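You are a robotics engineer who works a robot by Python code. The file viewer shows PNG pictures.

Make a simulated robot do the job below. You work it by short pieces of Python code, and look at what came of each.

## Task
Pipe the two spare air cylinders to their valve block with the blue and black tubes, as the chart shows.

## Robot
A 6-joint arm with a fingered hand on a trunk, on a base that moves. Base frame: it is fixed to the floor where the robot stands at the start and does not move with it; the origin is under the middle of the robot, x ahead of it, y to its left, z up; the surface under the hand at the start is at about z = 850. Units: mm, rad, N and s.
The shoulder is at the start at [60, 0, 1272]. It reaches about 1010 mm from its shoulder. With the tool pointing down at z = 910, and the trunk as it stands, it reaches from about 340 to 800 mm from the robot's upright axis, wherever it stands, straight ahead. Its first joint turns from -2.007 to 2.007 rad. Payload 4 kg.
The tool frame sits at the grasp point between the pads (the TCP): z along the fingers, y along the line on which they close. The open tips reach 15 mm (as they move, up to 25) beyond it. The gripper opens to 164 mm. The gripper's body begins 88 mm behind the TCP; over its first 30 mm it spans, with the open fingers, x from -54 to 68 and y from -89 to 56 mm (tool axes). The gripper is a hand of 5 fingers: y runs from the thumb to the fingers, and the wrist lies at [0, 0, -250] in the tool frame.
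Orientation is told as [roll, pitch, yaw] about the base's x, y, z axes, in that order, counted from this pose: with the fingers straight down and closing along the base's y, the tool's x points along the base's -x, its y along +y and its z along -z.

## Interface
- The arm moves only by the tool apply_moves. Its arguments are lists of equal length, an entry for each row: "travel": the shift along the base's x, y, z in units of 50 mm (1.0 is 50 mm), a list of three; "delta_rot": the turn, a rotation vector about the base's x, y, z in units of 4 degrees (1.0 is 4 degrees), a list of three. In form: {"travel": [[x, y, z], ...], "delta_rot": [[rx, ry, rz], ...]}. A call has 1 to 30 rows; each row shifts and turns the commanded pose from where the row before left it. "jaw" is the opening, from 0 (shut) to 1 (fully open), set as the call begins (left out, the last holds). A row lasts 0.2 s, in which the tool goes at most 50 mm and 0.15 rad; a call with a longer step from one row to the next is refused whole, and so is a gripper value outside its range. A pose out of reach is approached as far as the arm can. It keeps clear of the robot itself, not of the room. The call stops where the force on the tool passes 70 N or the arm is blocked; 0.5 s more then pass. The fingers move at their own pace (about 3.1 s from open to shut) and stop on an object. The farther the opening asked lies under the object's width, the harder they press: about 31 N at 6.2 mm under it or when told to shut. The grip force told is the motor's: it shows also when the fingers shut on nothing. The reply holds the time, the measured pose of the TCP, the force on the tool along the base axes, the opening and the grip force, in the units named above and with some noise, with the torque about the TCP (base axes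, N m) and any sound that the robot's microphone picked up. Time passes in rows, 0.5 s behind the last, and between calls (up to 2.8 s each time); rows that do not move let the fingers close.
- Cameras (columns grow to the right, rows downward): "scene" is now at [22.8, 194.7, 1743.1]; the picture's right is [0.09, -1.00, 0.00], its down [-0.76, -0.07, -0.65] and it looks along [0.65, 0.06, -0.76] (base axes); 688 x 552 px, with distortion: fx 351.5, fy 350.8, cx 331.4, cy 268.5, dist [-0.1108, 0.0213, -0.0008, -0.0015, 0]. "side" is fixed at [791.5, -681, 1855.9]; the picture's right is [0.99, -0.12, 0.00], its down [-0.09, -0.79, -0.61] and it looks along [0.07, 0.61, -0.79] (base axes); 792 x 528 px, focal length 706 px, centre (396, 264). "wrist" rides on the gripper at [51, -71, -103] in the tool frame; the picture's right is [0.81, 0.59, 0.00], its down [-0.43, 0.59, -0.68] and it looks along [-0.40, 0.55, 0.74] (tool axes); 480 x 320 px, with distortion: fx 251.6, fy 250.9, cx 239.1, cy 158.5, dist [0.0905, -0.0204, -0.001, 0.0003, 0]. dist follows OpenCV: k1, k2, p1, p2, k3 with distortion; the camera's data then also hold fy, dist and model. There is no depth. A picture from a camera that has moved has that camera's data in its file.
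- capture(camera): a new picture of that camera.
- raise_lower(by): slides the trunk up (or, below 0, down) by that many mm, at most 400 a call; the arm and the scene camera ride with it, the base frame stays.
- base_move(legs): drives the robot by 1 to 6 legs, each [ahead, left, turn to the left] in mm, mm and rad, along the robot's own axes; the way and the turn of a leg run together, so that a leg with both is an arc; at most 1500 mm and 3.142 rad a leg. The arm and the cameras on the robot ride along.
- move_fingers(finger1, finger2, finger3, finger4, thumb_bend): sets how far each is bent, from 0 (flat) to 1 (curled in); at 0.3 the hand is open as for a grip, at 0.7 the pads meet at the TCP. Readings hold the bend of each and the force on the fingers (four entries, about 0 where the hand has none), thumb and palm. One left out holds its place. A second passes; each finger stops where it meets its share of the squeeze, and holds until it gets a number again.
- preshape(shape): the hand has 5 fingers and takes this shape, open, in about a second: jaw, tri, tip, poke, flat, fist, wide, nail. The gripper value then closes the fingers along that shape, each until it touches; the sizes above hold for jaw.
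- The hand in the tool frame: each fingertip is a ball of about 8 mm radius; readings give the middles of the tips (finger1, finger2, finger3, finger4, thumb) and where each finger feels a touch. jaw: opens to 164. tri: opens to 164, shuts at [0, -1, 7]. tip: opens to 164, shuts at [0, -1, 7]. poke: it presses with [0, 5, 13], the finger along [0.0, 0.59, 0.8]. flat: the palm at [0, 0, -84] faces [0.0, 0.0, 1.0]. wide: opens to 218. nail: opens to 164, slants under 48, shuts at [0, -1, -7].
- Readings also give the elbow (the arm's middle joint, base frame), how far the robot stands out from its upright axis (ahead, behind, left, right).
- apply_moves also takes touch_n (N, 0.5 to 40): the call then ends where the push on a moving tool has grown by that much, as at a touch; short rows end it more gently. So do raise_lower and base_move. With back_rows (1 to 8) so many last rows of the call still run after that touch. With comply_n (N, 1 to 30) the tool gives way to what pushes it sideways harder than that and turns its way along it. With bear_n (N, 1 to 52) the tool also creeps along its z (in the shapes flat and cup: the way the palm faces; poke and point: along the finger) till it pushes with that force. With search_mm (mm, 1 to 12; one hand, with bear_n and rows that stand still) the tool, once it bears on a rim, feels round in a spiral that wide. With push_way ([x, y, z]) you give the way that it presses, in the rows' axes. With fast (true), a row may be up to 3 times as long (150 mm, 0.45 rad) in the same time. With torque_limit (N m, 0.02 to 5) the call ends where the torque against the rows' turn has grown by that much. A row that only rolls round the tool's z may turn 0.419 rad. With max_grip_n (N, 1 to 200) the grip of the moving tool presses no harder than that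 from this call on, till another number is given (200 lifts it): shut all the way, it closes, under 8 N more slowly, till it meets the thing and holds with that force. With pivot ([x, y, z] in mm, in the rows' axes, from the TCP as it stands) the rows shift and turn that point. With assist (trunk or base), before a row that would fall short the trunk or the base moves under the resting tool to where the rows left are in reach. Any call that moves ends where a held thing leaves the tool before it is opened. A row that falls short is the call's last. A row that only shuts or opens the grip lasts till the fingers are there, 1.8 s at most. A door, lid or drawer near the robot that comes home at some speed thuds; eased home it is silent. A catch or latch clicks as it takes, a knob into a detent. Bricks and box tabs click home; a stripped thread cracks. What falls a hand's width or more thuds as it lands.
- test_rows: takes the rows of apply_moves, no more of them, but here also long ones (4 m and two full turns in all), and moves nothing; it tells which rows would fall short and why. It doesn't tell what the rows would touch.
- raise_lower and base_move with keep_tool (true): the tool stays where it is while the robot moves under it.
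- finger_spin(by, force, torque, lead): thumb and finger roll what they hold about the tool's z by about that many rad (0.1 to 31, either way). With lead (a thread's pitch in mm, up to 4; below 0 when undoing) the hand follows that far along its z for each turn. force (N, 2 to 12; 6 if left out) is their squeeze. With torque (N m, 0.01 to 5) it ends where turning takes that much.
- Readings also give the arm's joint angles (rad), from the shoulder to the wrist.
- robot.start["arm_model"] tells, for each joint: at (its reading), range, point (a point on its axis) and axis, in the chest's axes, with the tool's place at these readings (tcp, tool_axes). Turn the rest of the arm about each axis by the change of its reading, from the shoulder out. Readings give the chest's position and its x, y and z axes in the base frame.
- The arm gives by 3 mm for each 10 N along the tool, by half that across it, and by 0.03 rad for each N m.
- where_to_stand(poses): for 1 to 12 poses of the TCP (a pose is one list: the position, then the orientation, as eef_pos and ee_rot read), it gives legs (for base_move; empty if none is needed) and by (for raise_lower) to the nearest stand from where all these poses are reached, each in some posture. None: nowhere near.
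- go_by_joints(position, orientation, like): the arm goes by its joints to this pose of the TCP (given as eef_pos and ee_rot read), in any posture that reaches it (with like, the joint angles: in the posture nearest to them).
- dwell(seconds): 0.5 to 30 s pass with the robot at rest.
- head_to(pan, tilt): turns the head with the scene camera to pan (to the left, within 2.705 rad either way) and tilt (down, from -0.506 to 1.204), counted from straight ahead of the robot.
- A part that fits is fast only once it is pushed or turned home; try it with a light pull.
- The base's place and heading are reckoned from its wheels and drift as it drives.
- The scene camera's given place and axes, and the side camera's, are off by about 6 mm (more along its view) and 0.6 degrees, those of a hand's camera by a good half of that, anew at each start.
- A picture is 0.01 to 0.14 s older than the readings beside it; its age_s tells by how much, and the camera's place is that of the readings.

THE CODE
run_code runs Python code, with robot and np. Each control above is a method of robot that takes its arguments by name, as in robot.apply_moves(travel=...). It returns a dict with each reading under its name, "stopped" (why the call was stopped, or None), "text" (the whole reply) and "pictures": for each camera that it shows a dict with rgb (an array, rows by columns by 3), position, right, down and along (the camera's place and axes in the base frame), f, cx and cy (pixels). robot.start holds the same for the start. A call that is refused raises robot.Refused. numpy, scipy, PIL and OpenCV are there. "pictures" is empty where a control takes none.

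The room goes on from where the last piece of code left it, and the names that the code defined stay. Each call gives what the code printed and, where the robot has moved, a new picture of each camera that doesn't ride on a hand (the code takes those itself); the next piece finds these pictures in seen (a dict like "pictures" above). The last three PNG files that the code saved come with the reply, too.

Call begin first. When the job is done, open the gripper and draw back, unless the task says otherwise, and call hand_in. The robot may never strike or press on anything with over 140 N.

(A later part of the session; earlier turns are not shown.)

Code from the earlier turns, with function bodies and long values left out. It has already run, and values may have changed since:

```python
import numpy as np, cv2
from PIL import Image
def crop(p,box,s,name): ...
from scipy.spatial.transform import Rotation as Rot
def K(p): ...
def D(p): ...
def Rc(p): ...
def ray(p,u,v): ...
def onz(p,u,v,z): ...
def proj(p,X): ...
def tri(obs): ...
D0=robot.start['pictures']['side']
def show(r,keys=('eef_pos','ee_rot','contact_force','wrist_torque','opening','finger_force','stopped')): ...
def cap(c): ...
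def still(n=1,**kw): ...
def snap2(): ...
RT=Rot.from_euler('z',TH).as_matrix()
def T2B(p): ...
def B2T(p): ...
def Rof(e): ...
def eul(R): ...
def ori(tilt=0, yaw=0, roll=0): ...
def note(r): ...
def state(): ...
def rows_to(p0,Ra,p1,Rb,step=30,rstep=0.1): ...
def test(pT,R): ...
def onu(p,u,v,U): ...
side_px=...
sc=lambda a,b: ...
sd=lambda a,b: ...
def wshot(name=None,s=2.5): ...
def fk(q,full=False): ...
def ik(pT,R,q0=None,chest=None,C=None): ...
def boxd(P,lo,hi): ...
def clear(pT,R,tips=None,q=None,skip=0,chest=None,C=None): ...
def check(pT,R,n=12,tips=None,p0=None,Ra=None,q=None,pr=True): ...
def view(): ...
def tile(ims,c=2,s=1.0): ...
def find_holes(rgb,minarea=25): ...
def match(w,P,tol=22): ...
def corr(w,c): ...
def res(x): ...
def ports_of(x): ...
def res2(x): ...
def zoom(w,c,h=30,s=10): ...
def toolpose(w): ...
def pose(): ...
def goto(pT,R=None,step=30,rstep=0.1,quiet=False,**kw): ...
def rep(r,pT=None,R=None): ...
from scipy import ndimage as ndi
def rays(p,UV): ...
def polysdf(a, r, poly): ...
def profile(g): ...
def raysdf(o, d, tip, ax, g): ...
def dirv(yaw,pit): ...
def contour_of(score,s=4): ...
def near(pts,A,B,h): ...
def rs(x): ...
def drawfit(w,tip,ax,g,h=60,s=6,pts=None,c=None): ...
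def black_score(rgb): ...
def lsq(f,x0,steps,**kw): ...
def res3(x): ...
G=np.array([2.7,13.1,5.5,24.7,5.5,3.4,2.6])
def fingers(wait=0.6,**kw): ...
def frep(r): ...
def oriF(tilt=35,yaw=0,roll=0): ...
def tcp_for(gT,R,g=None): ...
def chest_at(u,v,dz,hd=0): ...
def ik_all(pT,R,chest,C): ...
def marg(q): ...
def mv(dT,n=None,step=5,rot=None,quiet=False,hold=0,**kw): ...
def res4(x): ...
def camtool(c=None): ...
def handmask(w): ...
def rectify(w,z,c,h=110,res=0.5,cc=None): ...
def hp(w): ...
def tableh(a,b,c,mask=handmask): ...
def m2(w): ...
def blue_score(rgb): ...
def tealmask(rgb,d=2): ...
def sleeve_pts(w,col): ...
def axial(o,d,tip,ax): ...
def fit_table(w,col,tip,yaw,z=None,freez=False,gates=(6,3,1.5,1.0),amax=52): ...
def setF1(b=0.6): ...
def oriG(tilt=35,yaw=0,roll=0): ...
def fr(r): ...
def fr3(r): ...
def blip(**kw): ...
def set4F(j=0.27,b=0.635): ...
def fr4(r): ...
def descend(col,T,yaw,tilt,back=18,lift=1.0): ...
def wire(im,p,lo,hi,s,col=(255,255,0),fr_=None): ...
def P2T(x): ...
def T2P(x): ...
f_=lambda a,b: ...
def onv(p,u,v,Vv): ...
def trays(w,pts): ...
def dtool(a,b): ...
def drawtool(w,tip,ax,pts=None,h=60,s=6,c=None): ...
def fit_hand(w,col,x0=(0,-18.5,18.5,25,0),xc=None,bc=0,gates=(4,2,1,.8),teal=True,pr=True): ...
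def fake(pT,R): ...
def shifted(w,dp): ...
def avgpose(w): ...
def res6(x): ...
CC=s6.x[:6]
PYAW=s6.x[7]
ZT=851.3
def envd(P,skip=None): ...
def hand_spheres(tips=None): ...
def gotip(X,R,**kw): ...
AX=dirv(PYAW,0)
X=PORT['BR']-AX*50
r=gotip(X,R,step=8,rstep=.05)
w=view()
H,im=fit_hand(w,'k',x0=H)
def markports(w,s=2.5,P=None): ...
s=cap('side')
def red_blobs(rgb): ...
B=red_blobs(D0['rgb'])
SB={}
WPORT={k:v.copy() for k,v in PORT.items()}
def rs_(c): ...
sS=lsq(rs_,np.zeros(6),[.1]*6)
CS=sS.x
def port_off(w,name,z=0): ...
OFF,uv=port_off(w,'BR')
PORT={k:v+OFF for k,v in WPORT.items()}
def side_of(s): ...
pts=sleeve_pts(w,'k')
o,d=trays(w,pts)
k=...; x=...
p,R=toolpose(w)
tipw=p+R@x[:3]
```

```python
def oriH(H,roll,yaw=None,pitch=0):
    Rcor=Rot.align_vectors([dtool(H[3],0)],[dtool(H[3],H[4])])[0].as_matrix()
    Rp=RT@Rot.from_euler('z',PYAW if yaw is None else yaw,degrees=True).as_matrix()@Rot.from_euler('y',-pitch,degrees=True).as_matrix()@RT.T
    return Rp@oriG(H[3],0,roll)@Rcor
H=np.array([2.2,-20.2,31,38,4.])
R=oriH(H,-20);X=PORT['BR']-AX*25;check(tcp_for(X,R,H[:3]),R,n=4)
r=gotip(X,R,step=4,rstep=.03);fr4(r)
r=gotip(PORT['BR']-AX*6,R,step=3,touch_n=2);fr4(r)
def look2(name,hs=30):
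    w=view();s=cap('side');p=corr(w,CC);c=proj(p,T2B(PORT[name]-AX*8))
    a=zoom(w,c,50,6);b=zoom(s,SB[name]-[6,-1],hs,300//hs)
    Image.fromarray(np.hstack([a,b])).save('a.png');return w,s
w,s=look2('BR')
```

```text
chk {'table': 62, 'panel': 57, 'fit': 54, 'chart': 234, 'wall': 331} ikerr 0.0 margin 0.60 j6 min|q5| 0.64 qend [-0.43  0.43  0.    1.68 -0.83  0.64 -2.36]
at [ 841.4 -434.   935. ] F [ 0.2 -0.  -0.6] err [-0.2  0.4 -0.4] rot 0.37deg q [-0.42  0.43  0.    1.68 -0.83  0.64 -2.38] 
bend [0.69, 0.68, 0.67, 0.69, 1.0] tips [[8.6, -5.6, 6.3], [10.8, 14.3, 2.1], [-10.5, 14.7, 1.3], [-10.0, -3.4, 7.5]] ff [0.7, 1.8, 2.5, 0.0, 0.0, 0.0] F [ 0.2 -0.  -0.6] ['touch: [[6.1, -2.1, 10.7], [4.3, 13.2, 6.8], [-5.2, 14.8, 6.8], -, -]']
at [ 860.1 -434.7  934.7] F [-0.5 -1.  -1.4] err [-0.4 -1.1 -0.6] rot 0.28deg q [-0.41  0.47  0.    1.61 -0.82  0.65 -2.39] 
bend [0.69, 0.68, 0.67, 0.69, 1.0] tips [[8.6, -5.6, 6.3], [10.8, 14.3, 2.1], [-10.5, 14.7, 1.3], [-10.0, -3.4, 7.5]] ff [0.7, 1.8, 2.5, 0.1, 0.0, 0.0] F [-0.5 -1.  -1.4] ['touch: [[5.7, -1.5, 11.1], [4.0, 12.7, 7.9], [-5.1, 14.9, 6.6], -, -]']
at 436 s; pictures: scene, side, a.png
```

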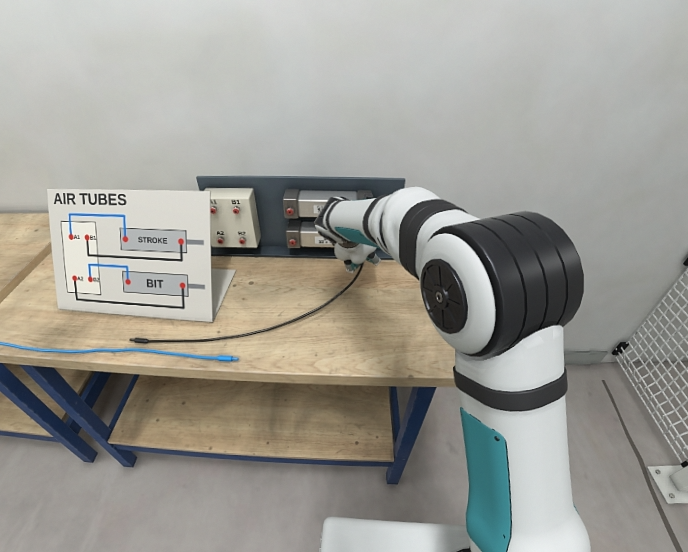

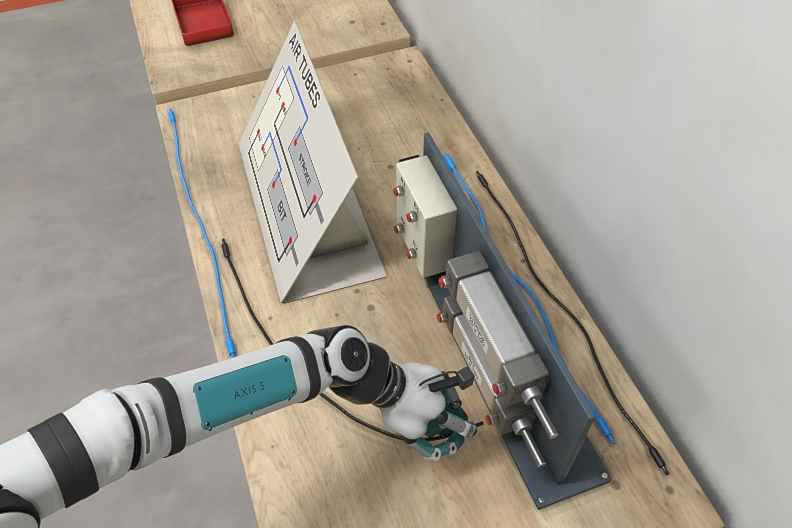

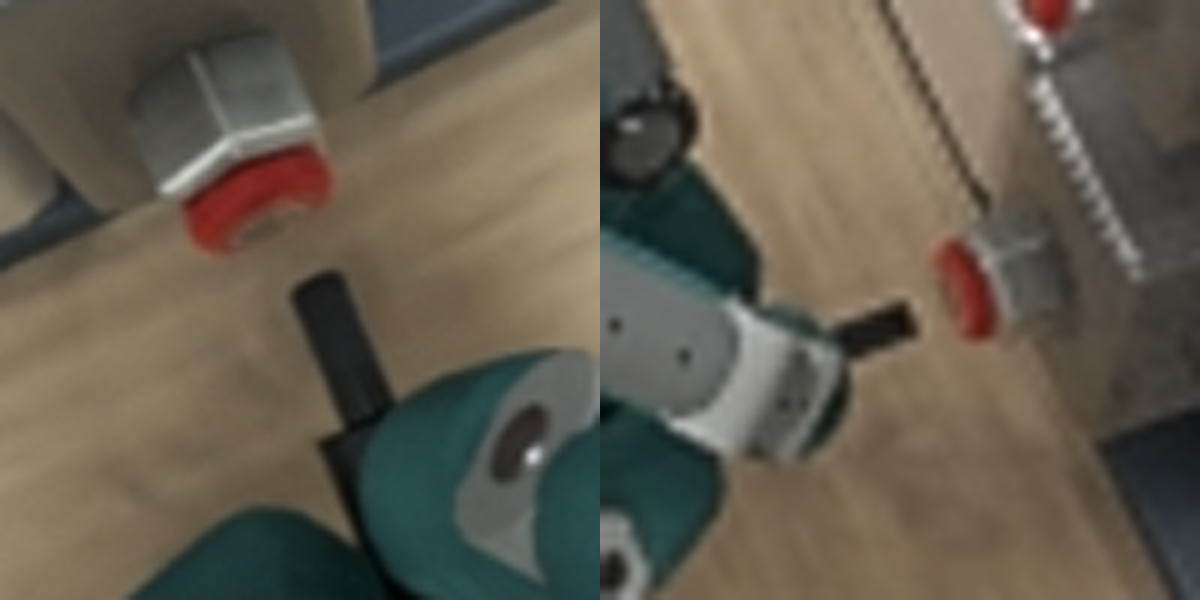

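```python
def axis_px(p,X):
    a=proj(p,T2B(X));e=proj(p,T2B(X+AX))-a;sa=np.linalg.norm(e);e/=sa;n=np.array([-e[1],e[0]])
    EY=np.cross([0,0,1.],AX)
    J=np.array([(proj(p,T2B(X+v))-a)@n for v in(EY,np.array([0,0,1.]))]);Ja=np.array([(proj(p,T2B(X+v))-a)@e for v in(EY,np.array([0,0,1.]))])
    return e,n,sa,J,Ja
def tip_px(img,p,name,col,rng=(3,26),half=8):
    # scan across the tip along the port axis; returns lateral offsets (px) by distance from the port
    X=PORT[name];e,n,sa,J,Ja=axis_px(p,X);B=red_blobs(img);uv=proj(p,T2B(X+AX*2));d=np.linalg.norm(B[:,:2]-uv,axis=1);c=B[d.argmin(),:2]
    a=img.astype(np.float32)
    sc_=-(a[...,0]*.6+a[...,1]*.4) if col=='k' else (a[...,2]-a[...,0])
    S=np.arange(0,rng[1],.25);L=np.arange(-half,half+.01,.1)*np.linalg.norm(J)
    UV=c[None,None]-(S[:,None,None]+2)*sa*e+L[None,:,None]*n
    M=cv2.remap(sc_,UV[...,0].astype(np.float32),UV[...,1].astype(np.float32),cv2.INTER_CUBIC)
    vis=cv2.remap(img,UV[...,0].astype(np.float32),UV[...,1].astype(np.float32),cv2.INTER_CUBIC)
    return S,L/np.linalg.norm(J),M,vis,J/np.linalg.norm(J),Ja/sa
def meas(S,L,M,col):
    k=np.ones(41)/41;core=ndi.convolve1d(M,k,axis=1)
    top=np.percentile(core[S>1],93);bg=np.median(M[(S>.5)&(S<8)][:,np.r_[0:15,-15:0]])
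    if col=='k': top=max(top,-40)
    th=(top+bg)/2;cen=[]
    inner=abs(L)<5.1
    for i,s_ in enumerate(S):
        j=np.where(inner)[0][core[i][inner].argmax()]
        if core[i,j]<th or s_<.2: cen.append(np.nan);continue
        pk=core[i,j];l=j;r=j;tl=(pk+np.min(M[i,max(0,j-45):j]))/2;tr=(pk+np.min(M[i,j:j+45]))/2
        while l>0 and (M[i,l]>tl or j-l<12):l-=1
        while r<len(L)-1 and (M[i,r]>tr or r-j<12):r+=1
        wd=L[r]-L[l];cen.append((L[l]+L[r])/2 if 4<wd<7.2 else np.nan)
    cen=np.array(cen);ok=np.where(~np.isnan(cen))[0]
    if len(ok)<5: return None
    s0=S[ok[0]];ok=ok[(S[ok]>s0+1)&(S[ok]<s0+10.5)]
    if len(ok)<4: return None
    if S[ok[-1]]-S[ok[0]]>5: m,b=np.polyfit(S[ok]-s0,cen[ok],1)
    else: m,b=0,cen[ok].mean()
    return s0,b,-np.degrees(m),len(ok)
def offsets(name,col,w=None,s=None,save='a.png'):
    w=w or view();s=s or cap('side');out=[];vs=[]
    for img,p in((w['rgb'],corr(w,CC)),(s['rgb'],side_of(s))):
        S,L,M,vis,J,Ja=tip_px(img,p,name,col);m=meas(S,L,M,col);out.append((m,J))
        v=cv2.resize(vis,(480,780),interpolation=cv2.INTER_CUBIC);cv2.line(v,(240,0),(240,780),(0,255,255),1)
        if m: cv2.drawMarker(v,(int(240+m[1]*30),int(m[0]*30)),(255,255,0),cv2.MARKER_CROSS,30,1)
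        vs.append(v)
        print('  gap %.1f lat %.2f ang %.1f n %d'%m if m else '  none','J(left,up)',J.round(2))
    if save: Image.fromarray(np.hstack(vs)).save(save)
    if out[0][0] and out[1][0]:
        A=np.array([out[0][1],out[1][1]]);b=np.array([out[0][0][1],out[1][0][1]]);print('  tip offset (left,up):',np.linalg.solve(A,b).round(1))
    return out
o=offsets('BR','k',w,s)
```

```text
gap 7.2 lat 1.76 ang 1.4 n 37 J(left,up) [-1.   -0.01]
  gap 7.0 lat 0.81 ang -1.7 n 37 J(left,up) [-0.93 -0.37]
  tip offset (left,up): [-1.8  2.2]
at 436 s; pictures: a.png
```

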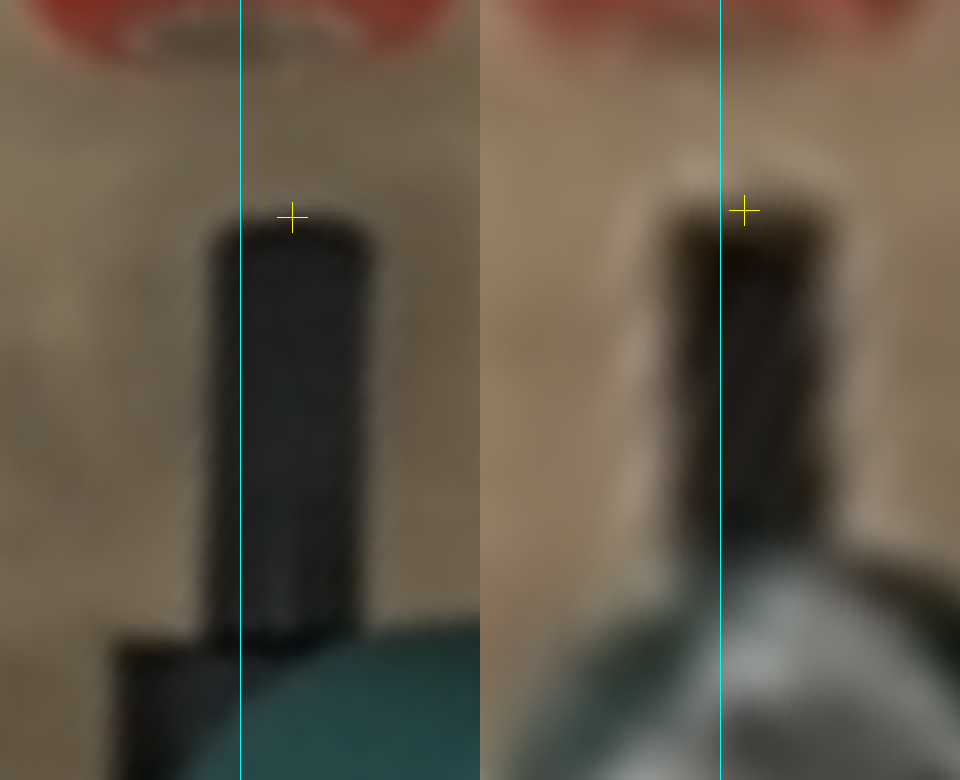

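```python
EY=np.cross([0,0,1.],AX);EZ=np.array([0,0,1.])
def pm(f=0,l=0,u=0,**kw): return mv(AX*f+EY*l+EZ*u,**kw)
r=pm(4,1.8,-1.8,n=3,hold=1);fr4(r)
o=offsets('BR','k',save=None);o=offsets('BR','k')
```

```text
at [ 865.3 -431.1  932.9] F [ 0.3  0.4 -0.1] q [-0.41  0.49  0.    1.6  -0.82  0.65 -2.39] 
bend [0.69, 0.68, 0.67, 0.69, 1.0] tips [[8.6, -5.6, 6.3], [10.8, 14.3, 2.1], [-10.5, 14.7, 1.3], [-10.0, -3.4, 7.5]] ff [0.7, 1.8, 2.4, 0.0, 0.0, 0.0] F [ 0.3  0.4 -0.1] ['touch: [[4.5, -2.3, 10.8], [4.1, 13.7, 6.9], [-4.5, 14.4, 7.4], -, -]']
  gap 3.8 lat -1.12 ang 1.4 n 37 J(left,up) [-1.    0.02]
  gap 0.2 lat -0.58 ang 0.0 n 29 J(left,up) [-0.93 -0.37]
  tip offset (left,up): [ 1.1 -1.2]
  gap 3.8 lat -1.20 ang 1.5 n 37 J(left,up) [-1.    0.02]
  gap 0.2 lat -0.50 ang 0.5 n 29 J(left,up) [-0.93 -0.37]
  tip offset (left,up): [ 1.2 -1.6]
at 438 s; pictures: scene, side, a.png
```

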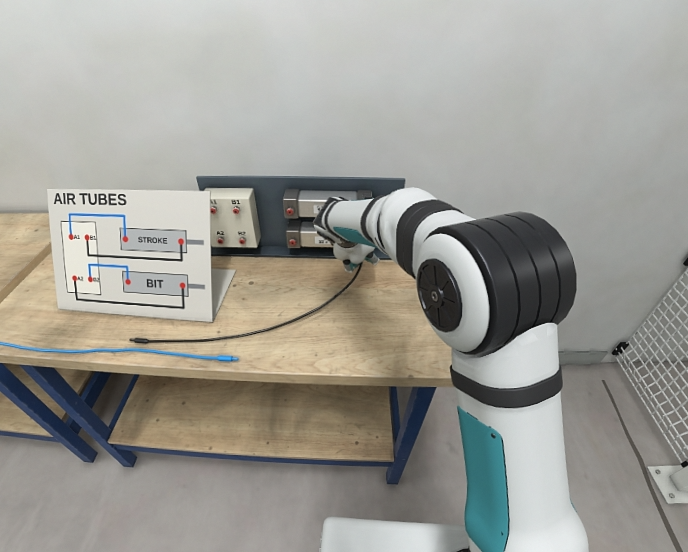

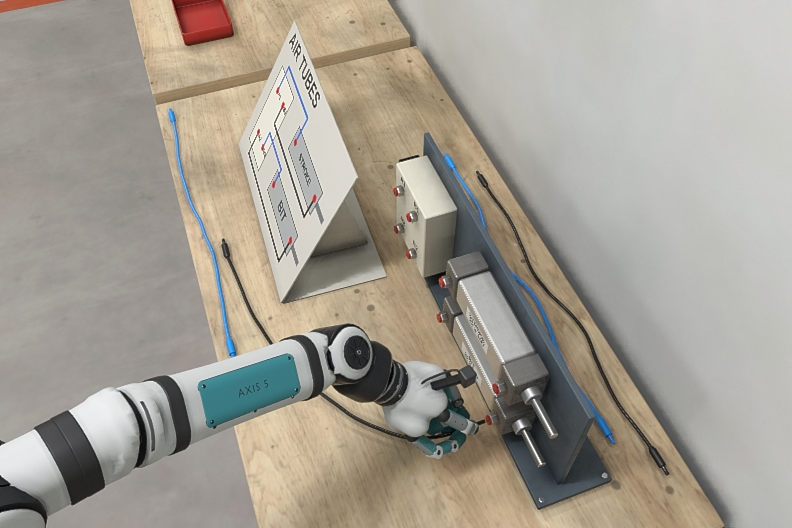

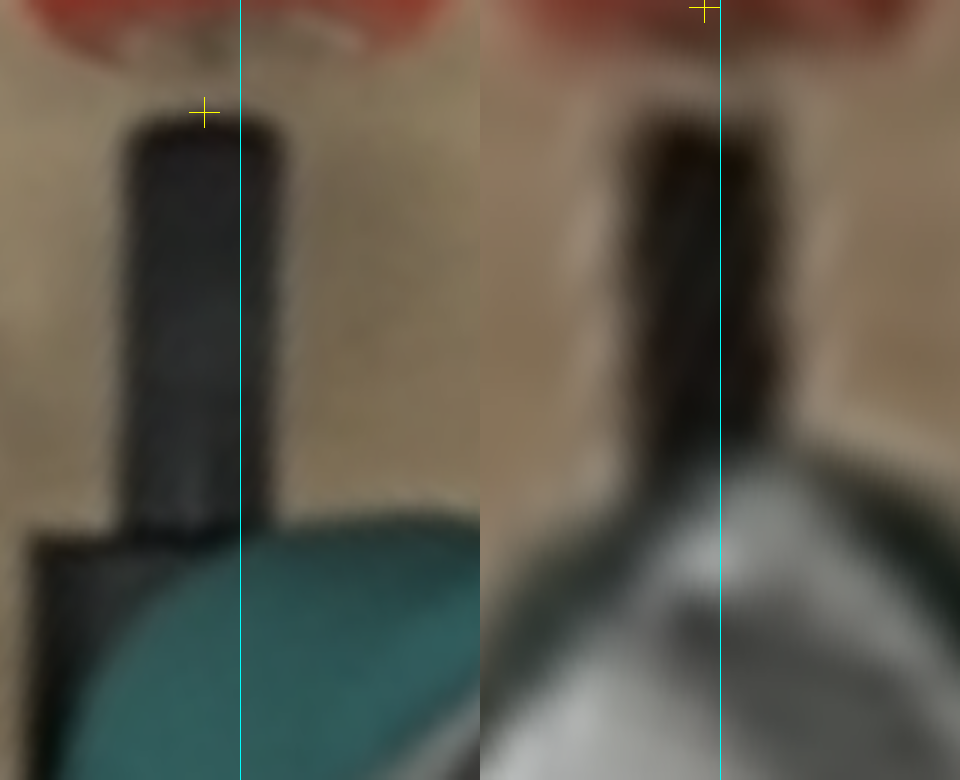

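```python
r=pm(0.8,-.8,.8,n=2,hold=2)
o=offsets('BR','k',save=None)
def strip(name,w):
    S,L,M,vis,J,Ja=tip_px(w['rgb'],corr(w,CC),name,'k',rng=(3,26),half=9)
    return zoom(w,proj(corr(w,CC),T2B(PORT[name]-AX*8)),40,4)
ims=[]
def mf(r): return (np.array([AX,EY,EZ])@B2T(r.get('mean force',r['contact_force']))).round(1)
for i in range(4):
    r=pm(1.7,0,0,n=2,hold=3,quiet=True);w=cap('wrist');ims.append(strip('BR',w));print(i,B2T(toolpose(w)[0]).round(1),'F',mf(r),r['finger forces'],r['stopped'])
    if mf(r)[0]<-1.5: break
tile(ims,4).save('a.png')
```

```text
at [ 865.9 -432.5  933.4] F [ 0.2  0.1 -0.5] q [-0.41  0.49  0.    1.59 -0.81  0.65 -2.4 ] 
  gap 0.5 lat 0.11 ang 1.9 n 35 J(left,up) [-1.  0.]
  gap 0.5 lat 0.12 ang 0.0 n 37 J(left,up) [-0.93 -0.37]
  tip offset (left,up): [-0.1 -0. ]
0 [ 867.6 -432.8  933.8] F [ 0.   0.1 -0.2] [0.8, 1.8, 2.5, 0.1, 0.0, 0.0] None
1 [ 869.8 -431.7  932.7] F [-0.3  0.6 -0.5] [0.6, 1.8, 2.6, 0.1, 0.0, 0.0] None
2 [ 872.2 -433.   933.2] F [-2.5 -0.4  0. ] [0.8, 2.3, 2.6, 0.2, 0.0, 0.0] None
at 443 s; pictures: scene, side, a.png
```

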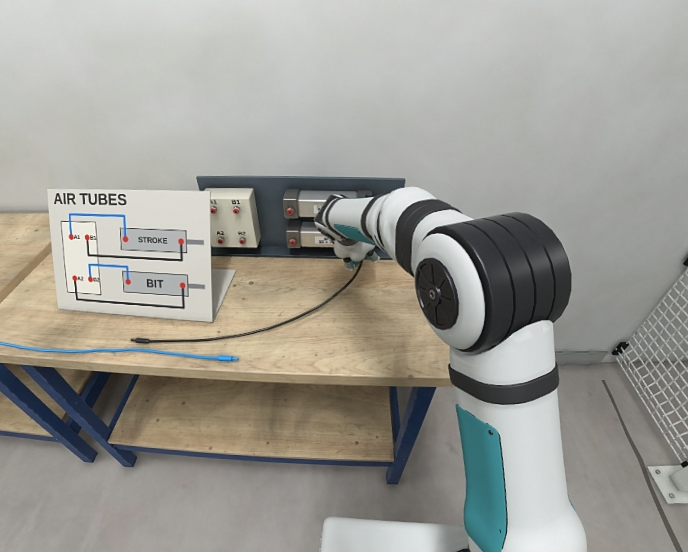

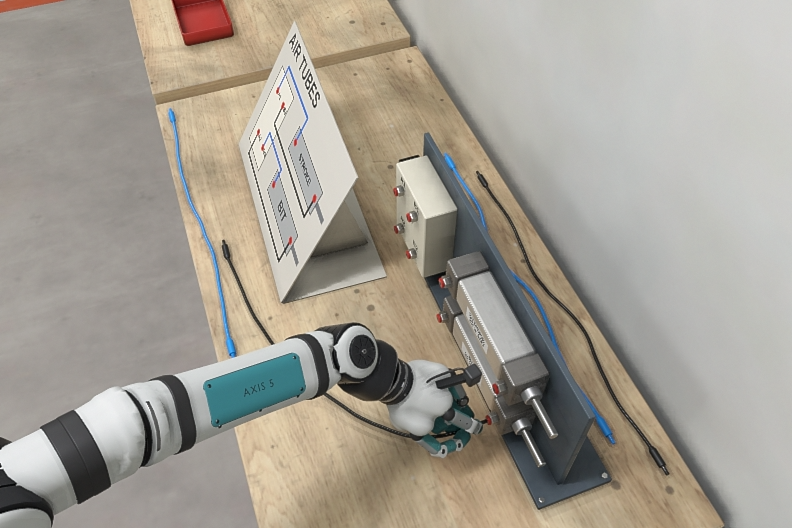

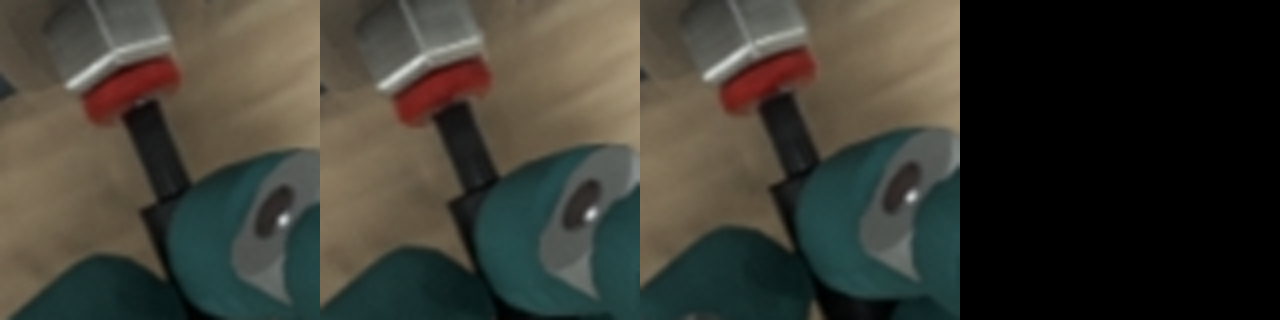

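```python
def rect(name,w,col='k',h=20):
    S,L,M,vis,J,Ja=tip_px(w['rgb'],corr(w,CC),name,col,rng=(3,h+0.),half=8)
    v=cv2.resize(vis,(240,h*15),interpolation=cv2.INTER_CUBIC)
    for s_ in range(0,h,5): cv2.line(v,(0,s_*15),(14,s_*15),(255,255,0),1)
    return v
ims=[rect('BR',w)]
for i in range(7):
    r=pm(1.2,0,0,n=2,hold=3,quiet=True);w=cap('wrist');ims.append(rect('BR',w));print(i,B2T(toolpose(w)[0]).round(1),'F',mf(r),r['finger forces'],r['stopped'],[l for l in r['text'].split('\n') if 'sound' in l or 'click' in l])
    if mf(r)[0]<-8 or r['stopped']: break
fr4(r)
tile(ims,4).save('a.png');Image.fromarray(zoom(w,(235,125),70,5)).save('b.png')
```

```text
0 [ 872.2 -433.1  933.2] F [-2.8  0.3 -0.2] [1.0, 2.4, 2.8, 0.0, 0.0, 0.2] None []
1 [ 871.5 -431.9  934. ] F [-4.   0.2 -0.1] [0.9, 2.6, 3.2, 0.1, 0.0, 0.1] None []
2 [ 872.6 -433.5  933.7] F [-5.   0.2  0.2] [0.7, 2.8, 3.7, 0.2, 0.1, 0.1] None []
3 [ 873.  -433.5  933.8] F [-5.5  0.3 -0.6] [0.5, 2.8, 3.8, 0.0, 0.0, 0.0] None []
4 [ 877.2 -432.1  934.3] F [-4.6  0.8  0.1] [0.1, 2.5, 4.0, 0.0, 0.0, 0.0] None []
5 [ 878.  -432.6  935.2] F [-3.8  0.8 -0.4] [0.0, 2.4, 3.8, 0.1, 0.0, 0.1] None []
6 [ 879.9 -433.7  935. ] F [-3.8  1.  -0. ] [0.0, 2.5, 3.3, 0.0, 0.1, 0.0] None []
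bend [0.68, 0.67, 0.66, 0.69, 1.0] tips [[10.9, -2.1, 7.1], [10.3, 14.0, 3.4], [-11.8, 16.2, 0.9], [-10.0, -3.4, 7.5]] ff [0.0, 2.5, 3.3, 0.0, 0.1, 0.0] F [-3.2  0.2  0.5] ['touch: [-, [3.9, 15.0, 4.9], [-7.2, 17.7, 6.8], -, -]']
at 451 s; pictures: scene, side, a.png, b.png
```

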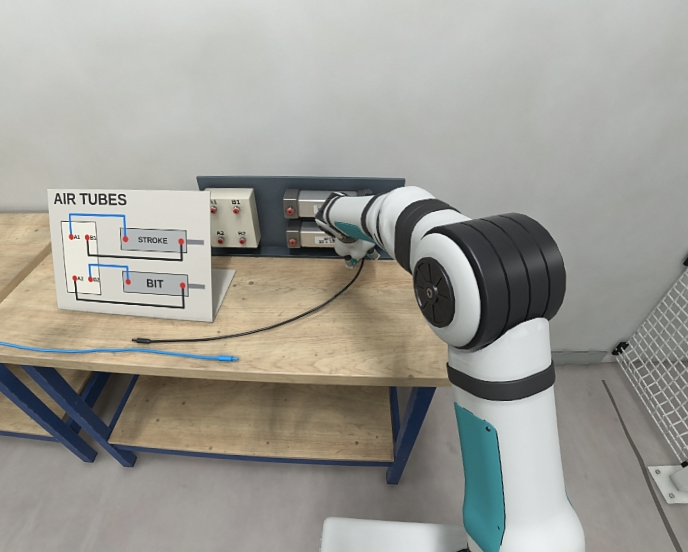

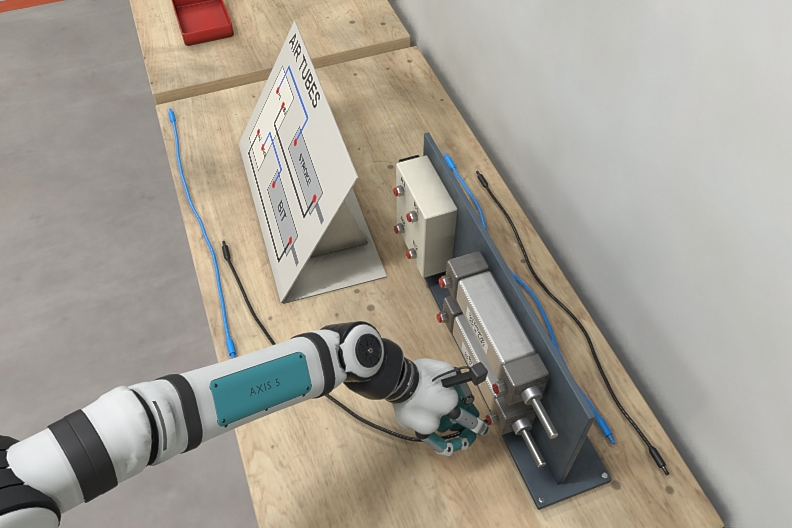

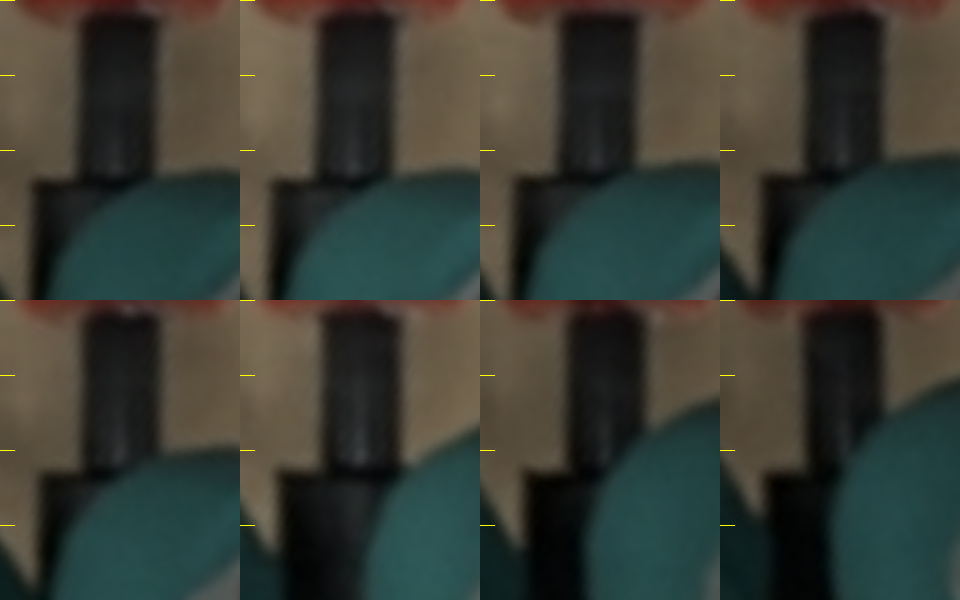

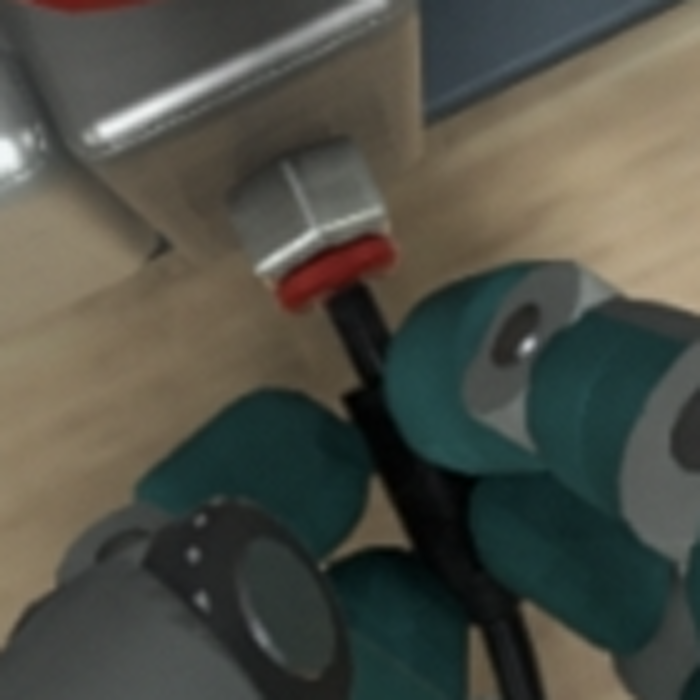

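```python
ims=[]
for g_ in (20,31):
    r=pm(0.1,0,0,n=1,hold=5,quiet=True,max_grip_n=g_);fr4(r);print(mf(r),r['stopped']);w=cap('wrist');ims.append(rect('BR',w))
    if r['stopped'] or sum(r['finger forces'])<1.5: break
tile(ims,2).save('a.png');Image.fromarray(zoom(w,(235,125),70,5)).save('b.png')
```

```text
bend [0.69, 0.67, 0.67, 0.69, 1.0] tips [[8.1, -2.4, 6.7], [11.2, 12.5, 4.4], [-11.6, 14.6, 1.6], [-10.0, -3.4, 7.5]] ff [0.3, 2.5, 3.0, 0.0, 0.1, 0.0] F [-2.8  0.4 -0.4] ['touch: [-, [4.5, 14.1, 6.0], [-6.9, 17.0, 6.0], -, -]']
[-2.5  0.5  0.6] None
bend [0.69, 0.67, 0.67, 0.69, 1.0] tips [[8.1, -2.4, 6.7], [11.1, 12.4, 5.3], [-12.3, 14.3, 0.9], [-10.0, -3.4, 7.5]] ff [0.3, 2.6, 2.4, 0.1, 0.1, 0.0] F [-3.1 -0.2  0. ] ['touch: [[6.9, -0.2, 10.9], [5.3, 11.5, 6.3], [-6.0, 14.8, 7.7], -, -]']
[-2.2  0.4  0.9] None
at 454 s; pictures: scene, side, a.png, b.png
```

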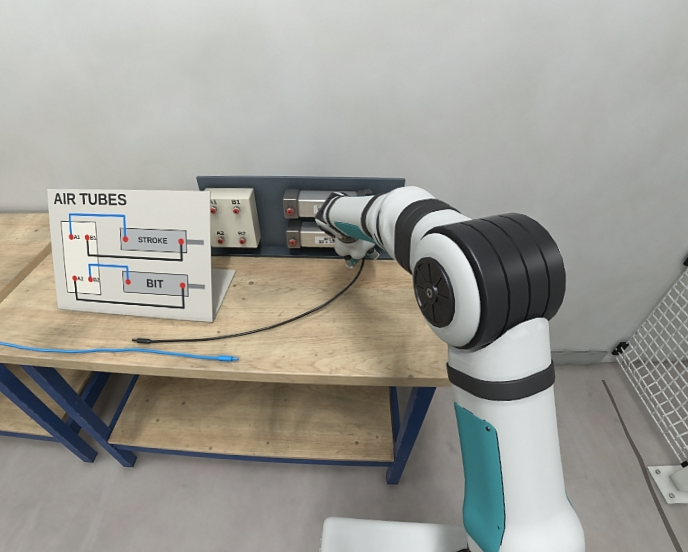

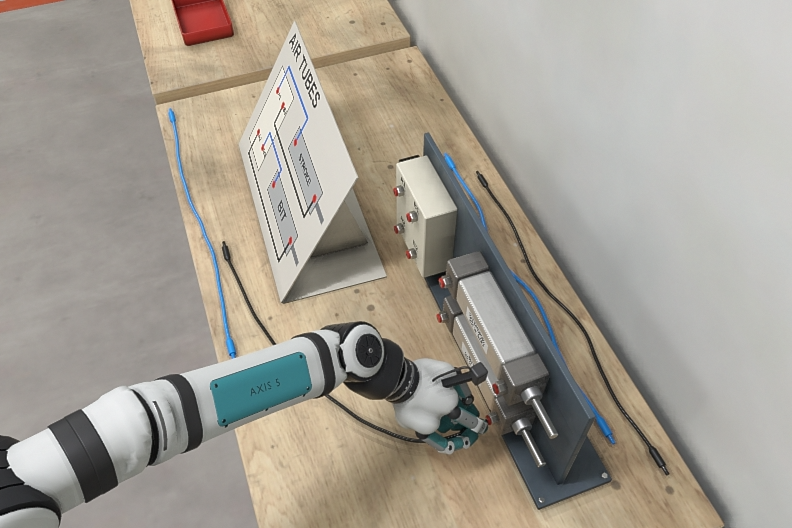

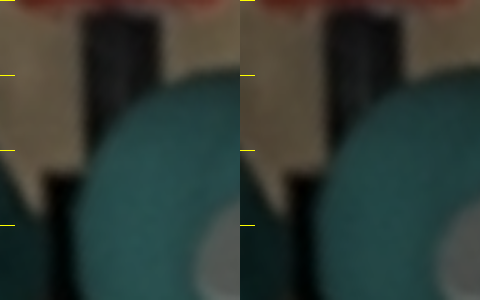

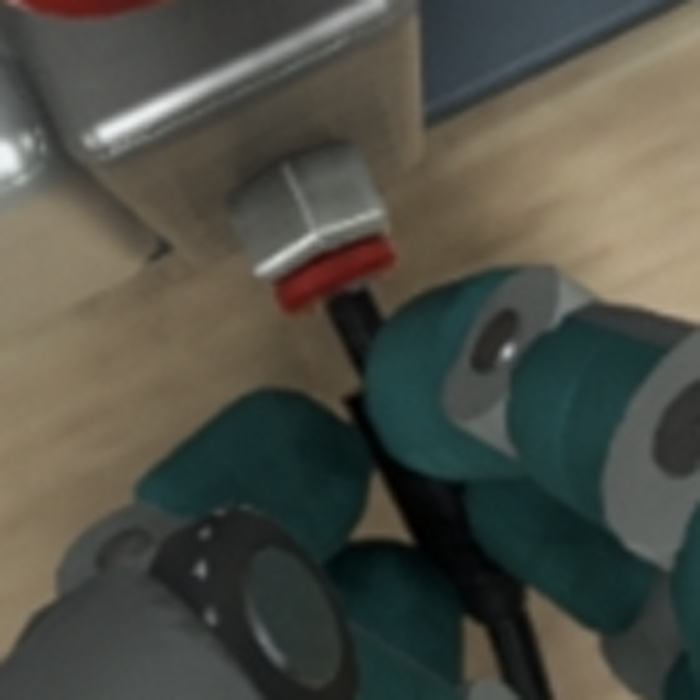

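```python
PW=T2B(AX).tolist()
ims=[]
for du in (-3,-2.5,4,4,3,-5.5):
    r=pm(0,0,du,n=4,hold=3,quiet=True,bear_n=3.5,push_way=PW);w=cap('wrist');ims.append(rect('BR',w));print(du,B2T(toolpose(w)[0]).round(1),'F',mf(r),r['finger forces'],r['stopped'])
    if r['stopped'] or sum(r['finger forces'])<1.5: break
fr4(r)
tile(ims,3).save('a.png');Image.fromarray(zoom(w,(235,125),70,5)).save('b.png')
```

```text
-3 [ 880.4 -433.3  932.6] F [-3.4 -0.   2.9] [4.2, 1.7, 1.3, 0.0, 0.1, 0.0] None
-2.5 [ 879.8 -433.8  930. ] F [-3.6 -0.3  2.8] [4.9, 1.8, 1.3, 0.0, 0.0, 0.0] None
4 [ 882.5 -432.2  933.4] F [-0.9  0.3  0.5] [0.1, 1.6, 1.3, 0.1, 0.1, 0.0] None
4 [ 883.3 -432.8  935.9] F [-0.6 -0.2 -0.8] [0.0, 0.1, 0.0, 0.1, 0.0, 0.0] stopped in row 5: the held thing left the tool; the commanded pose is now the measured one
bend [0.69, 0.67, 0.69, 0.69, 1.0] tips [[9.3, -4.0, 6.8], [10.1, 10.1, 7.0], [-10.1, 9.5, 3.1], [-10.0, -3.4, 7.5]] ff [0.0, 0.1, 0.0, 0.1, 0.0, 0.0] F [-0.5 -0.2 -0.8] []
at 460 s; pictures: scene, side, a.png, b.png
```

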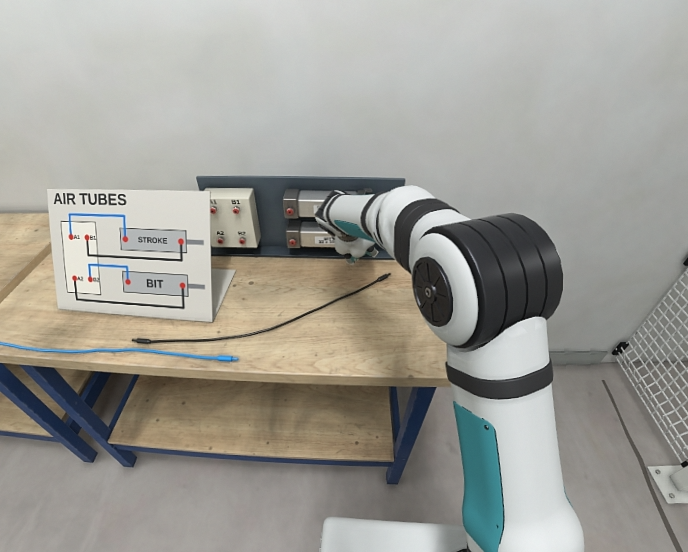

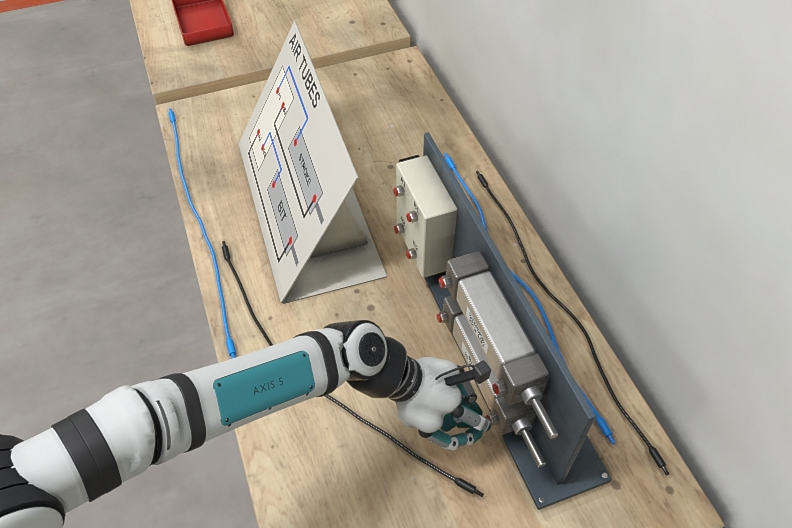

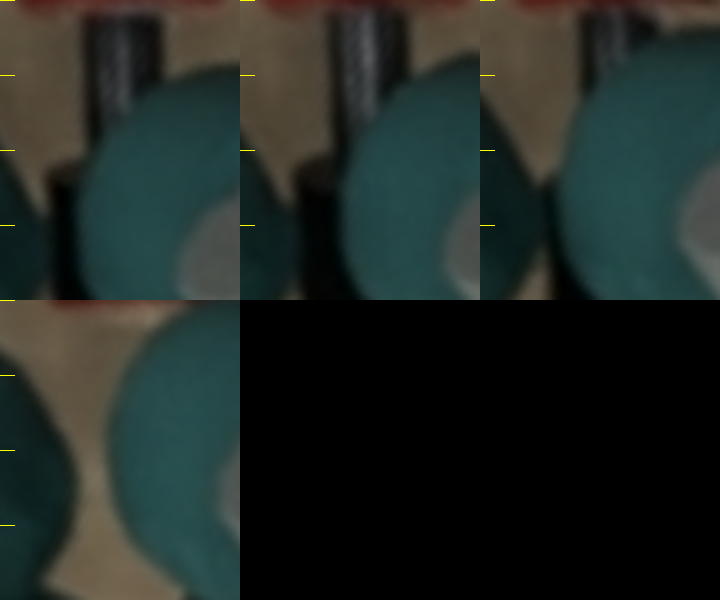

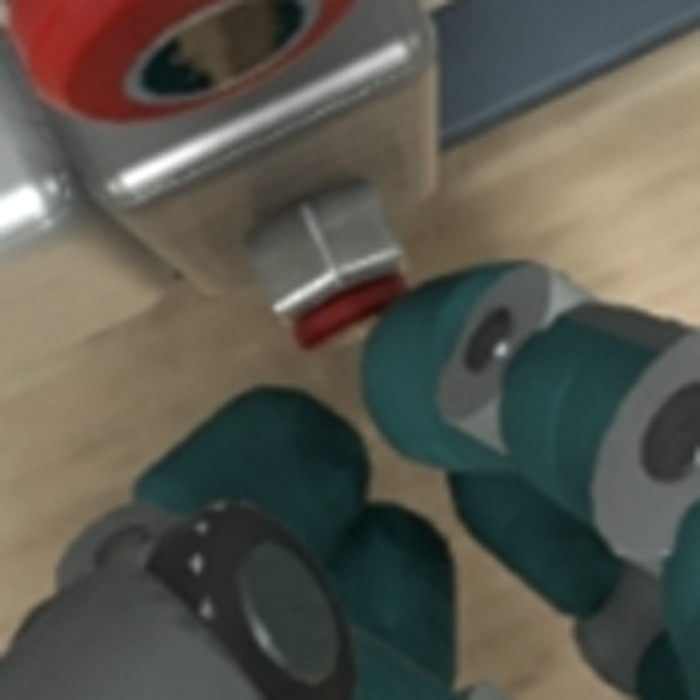

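```python
r=pm(-60,0,20,step=10)
R=oriG(5,-20);check([760,-470,1000],R);r=goto([760,-470,1000],R,step=20)
r=fingers(finger1=.4,finger4=.4,finger2=.45,finger3=.45,wait=1.5);r=fingers(thumb_bend=.45,wait=3)
robot.preshape(shape='nail');r=note(still(8,jaw=0.16,max_grip_n=8));frep(r)
s=cap('side');sp=side_of(s)
for n,uv in dict(tip=(483,495),cone=(455,478),left_tip=(224,241),left_cone=(229,260)).items(): print(n,B2T(onz(sp,*uv,857)))
S=cap('scene')
Image.fromarray(S['rgb']).resize((1376,1104),Image.BICUBIC).save('a.png')
```

```text
at [ 824.1 -435.8  956.3] F [0.3 0.1 0.1] q [-0.44  0.36  0.    1.72 -0.82  0.66 -2.37] 
  chk {'table': 89, 'panel': 80, 'fit': 67, 'chart': 258, 'wall': 355} ikerr 0.0 margin 0.14 j5 min|q5| 0.71 qend [-0.26  0.4   0.    1.4  -0.05  1.27 -2.52]
at [ 758.4 -468.7 1001.5] F [ 0.6 -0.  -0.2] err [-1.6  1.3  1.5] rot 0.19deg q [-0.26  0.39  0.    1.41 -0.05  1.27 -2.51] 
bend [0.0, 0.7, 0.7, 0.0, 0.58] tips [[113.4, -36.8, -10.7], [11.8, 16.1, -7.1], [-13.4, 16.5, -7.2], [-111.1, -36.2, -10.5], [-0.3, -20.8, -7.4]] ff [0.0, 0.1, 0.1, 0.1, 0.1, 0.0] grip 0.1 open 25.6
tip [ 870.55 -514.19  857.  ]
cone [ 841.31 -478.45  857.  ]
left_tip [595.43  73.45 857.  ]
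left_cone [596.68  26.02 857.  ]
at 477 s; pictures: scene, side, a.png
```

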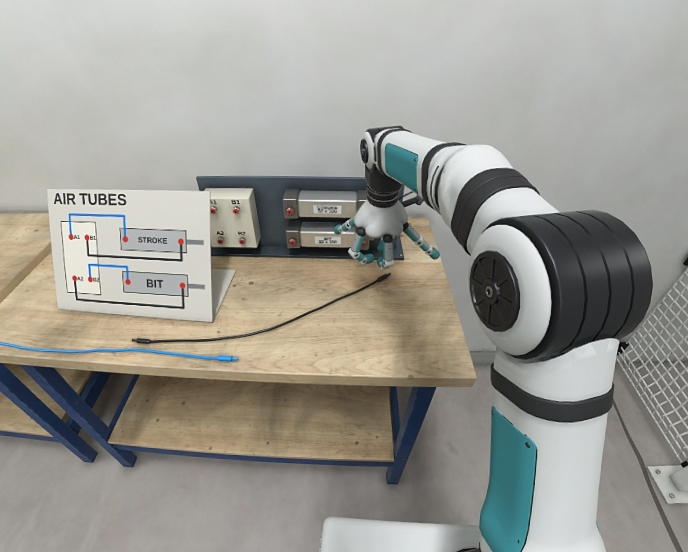

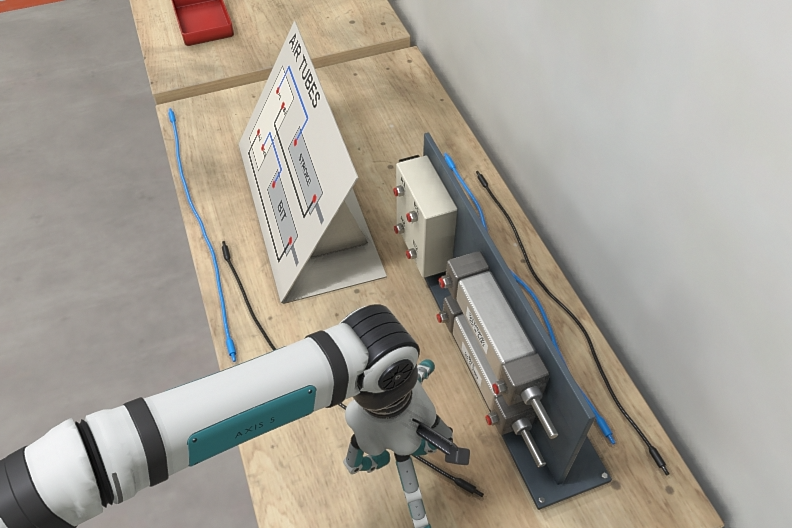

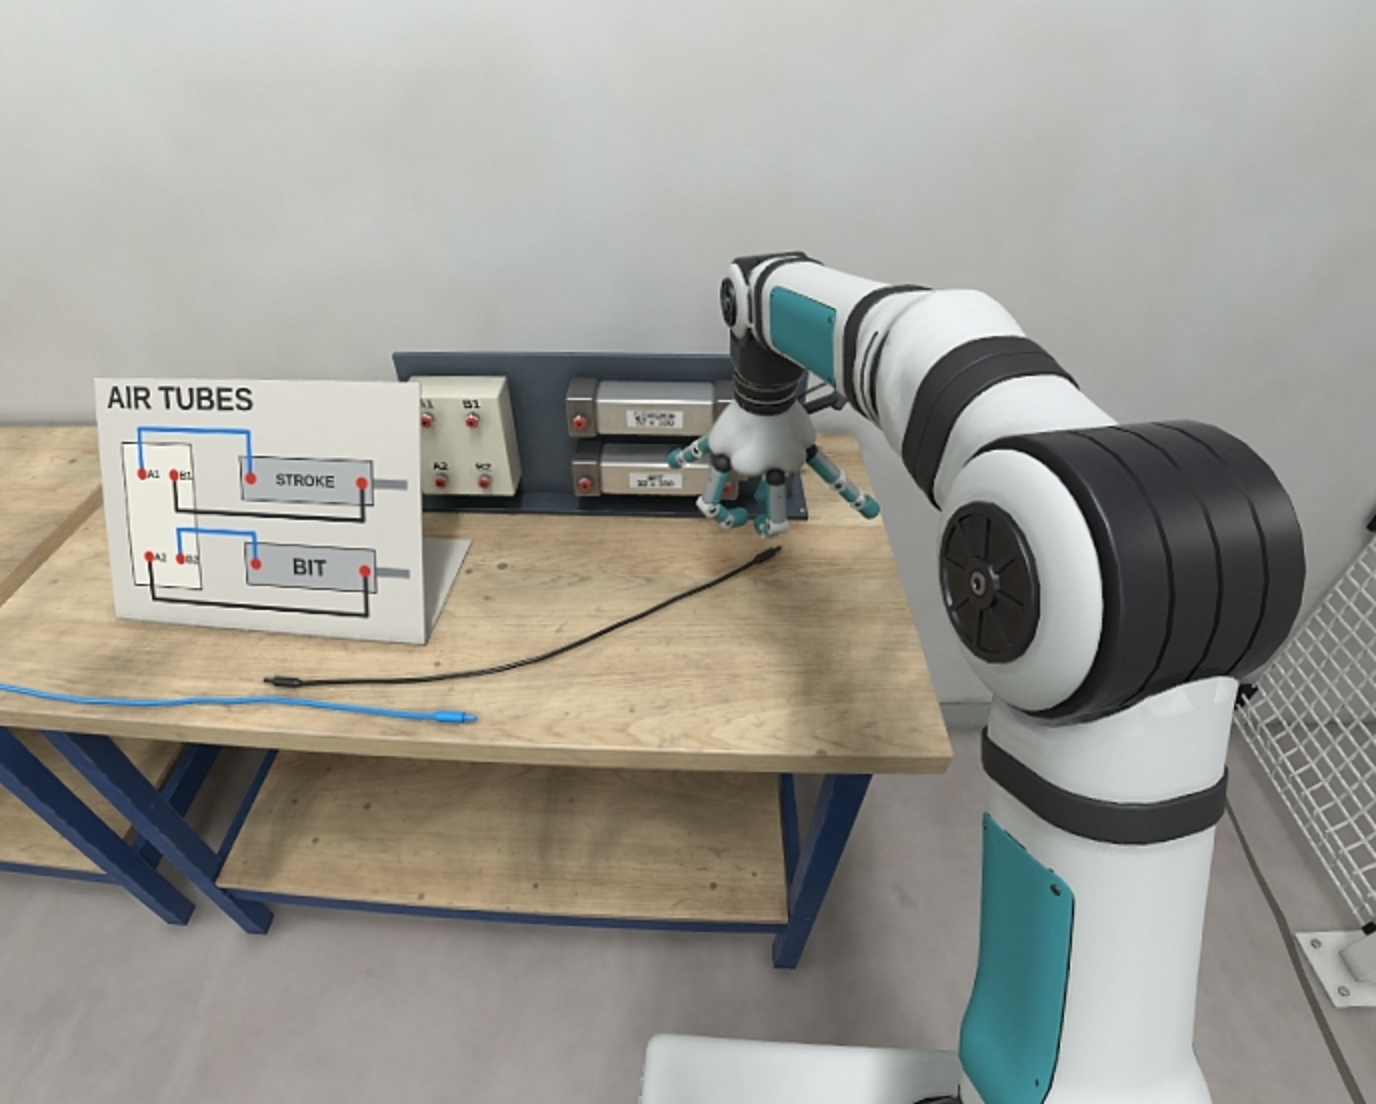

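```python
Bs=red_blobs(S['rgb']);obsS=[]
for n in('A1','B1','A2','B2','SC','BC'):
    uv=proj(S,T2B(PORT[n]));d=np.linalg.norm(Bs[:,:2]-uv,axis=1);print(n,d.min().round(1),end='; ')
    if d.min()<9: obsS.append((PORT[n]+AX*1,Bs[d.argmin(),:2],.4))
h2=lambda a,b:np.array([a,b])/2-.25
obsS+=[(np.array([870.5,-514.2,857]),h2(780,549),.8),(np.array([595.4,73.4,857]),h2(264,681),.8),(np.array([668.4,-96.6,852])+OFF,h2(426,642),.8),(np.array([857.7,-98,852])+OFF,h2(471,540),.8)]
sC=lsq(lambda c:np.r_[np.concatenate([(proj(corr(S,c),T2B(X))-uv)/sg for X,uv,sg in obsS]),c[:3]/8,c[3:]/10],np.zeros(6),[.1]*6);CSC=sC.x;print(CSC,sC.fun)
Sc=corr(S,CSC)
for n,uv in dict(FR=(951,757),R2=(900,570),R3=(868,452),F2=(500,745),F3=(100,718)).items(): print(n,B2T(onz(Sc,*h2(*uv),ZT)))
R=ori(0,-50.7);g=np.array([854.5,-494.5])
check([810,-520,960],R);print(clear([*g,851],R),clear([*g,900],R))
```

```text
A1 18.7; B1 5.6; A2 35.0; B2 35.2; SC 5.7; BC 5.4; [ -1.64   1.27   3.77   8.06 -12.17  -8.97] [-0.54  0.31  0.26  0.3  -0.08  0.83  1.07 -1.64  0.19 -2.6  -0.78  1.74  0.38 -0.24 -0.21  0.16  0.47  0.81 -1.22 -0.9 ]
FR [ 562.33 -676.32  851.3 ]
R2 [ 842.75 -669.31  851.3 ]
R3 [1121.2  -666.05  851.3 ]
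F2 [ 541.73 -215.    851.3 ]
F3 [521.37 241.26 851.3 ]
  chk {'table': 108, 'panel': 20, 'fit': 15, 'chart': 299, 'wall': 282} ikerr 0.0 margin 0.07 j5 min|q5| 1.28 qend [-0.15  0.6   0.    1.2   0.    1.34 -0.54]
{'table': -1, 'panel': 8, 'fit': 22, 'chart': 332, 'wall': 260} {'table': 48, 'panel': 4, 'fit': 14, 'chart': 328, 'wall': 260}
at 477 s; pictures: none, as the robot has not moved
```

```python
r=goto([790,-520,975],R,step=20,rstep=.12,quiet=True)
r=goto([830,-500,880],R,step=12,touch_n=4)
w=view();T,yaw,im=fit_table(w,'k',[870.5,-514.2],-50.7,z=856.8)
tile([w],1,2).save('a.png');Image.fromarray(im).save('b.png')
```

```text
at [ 830.3 -498.7  881. ] F [-0.4 -0.   0.4] err [0.3 1.3 1. ] rot 0.24deg q [-0.17  0.71  0.    1.21  0.    1.22 -0.52] 
sleeve tip [ 871.5 -513.2  856.8] yaw -48.5 n 185 rms 0.22
at 486 s; pictures: scene, side, a.png, b.png
```

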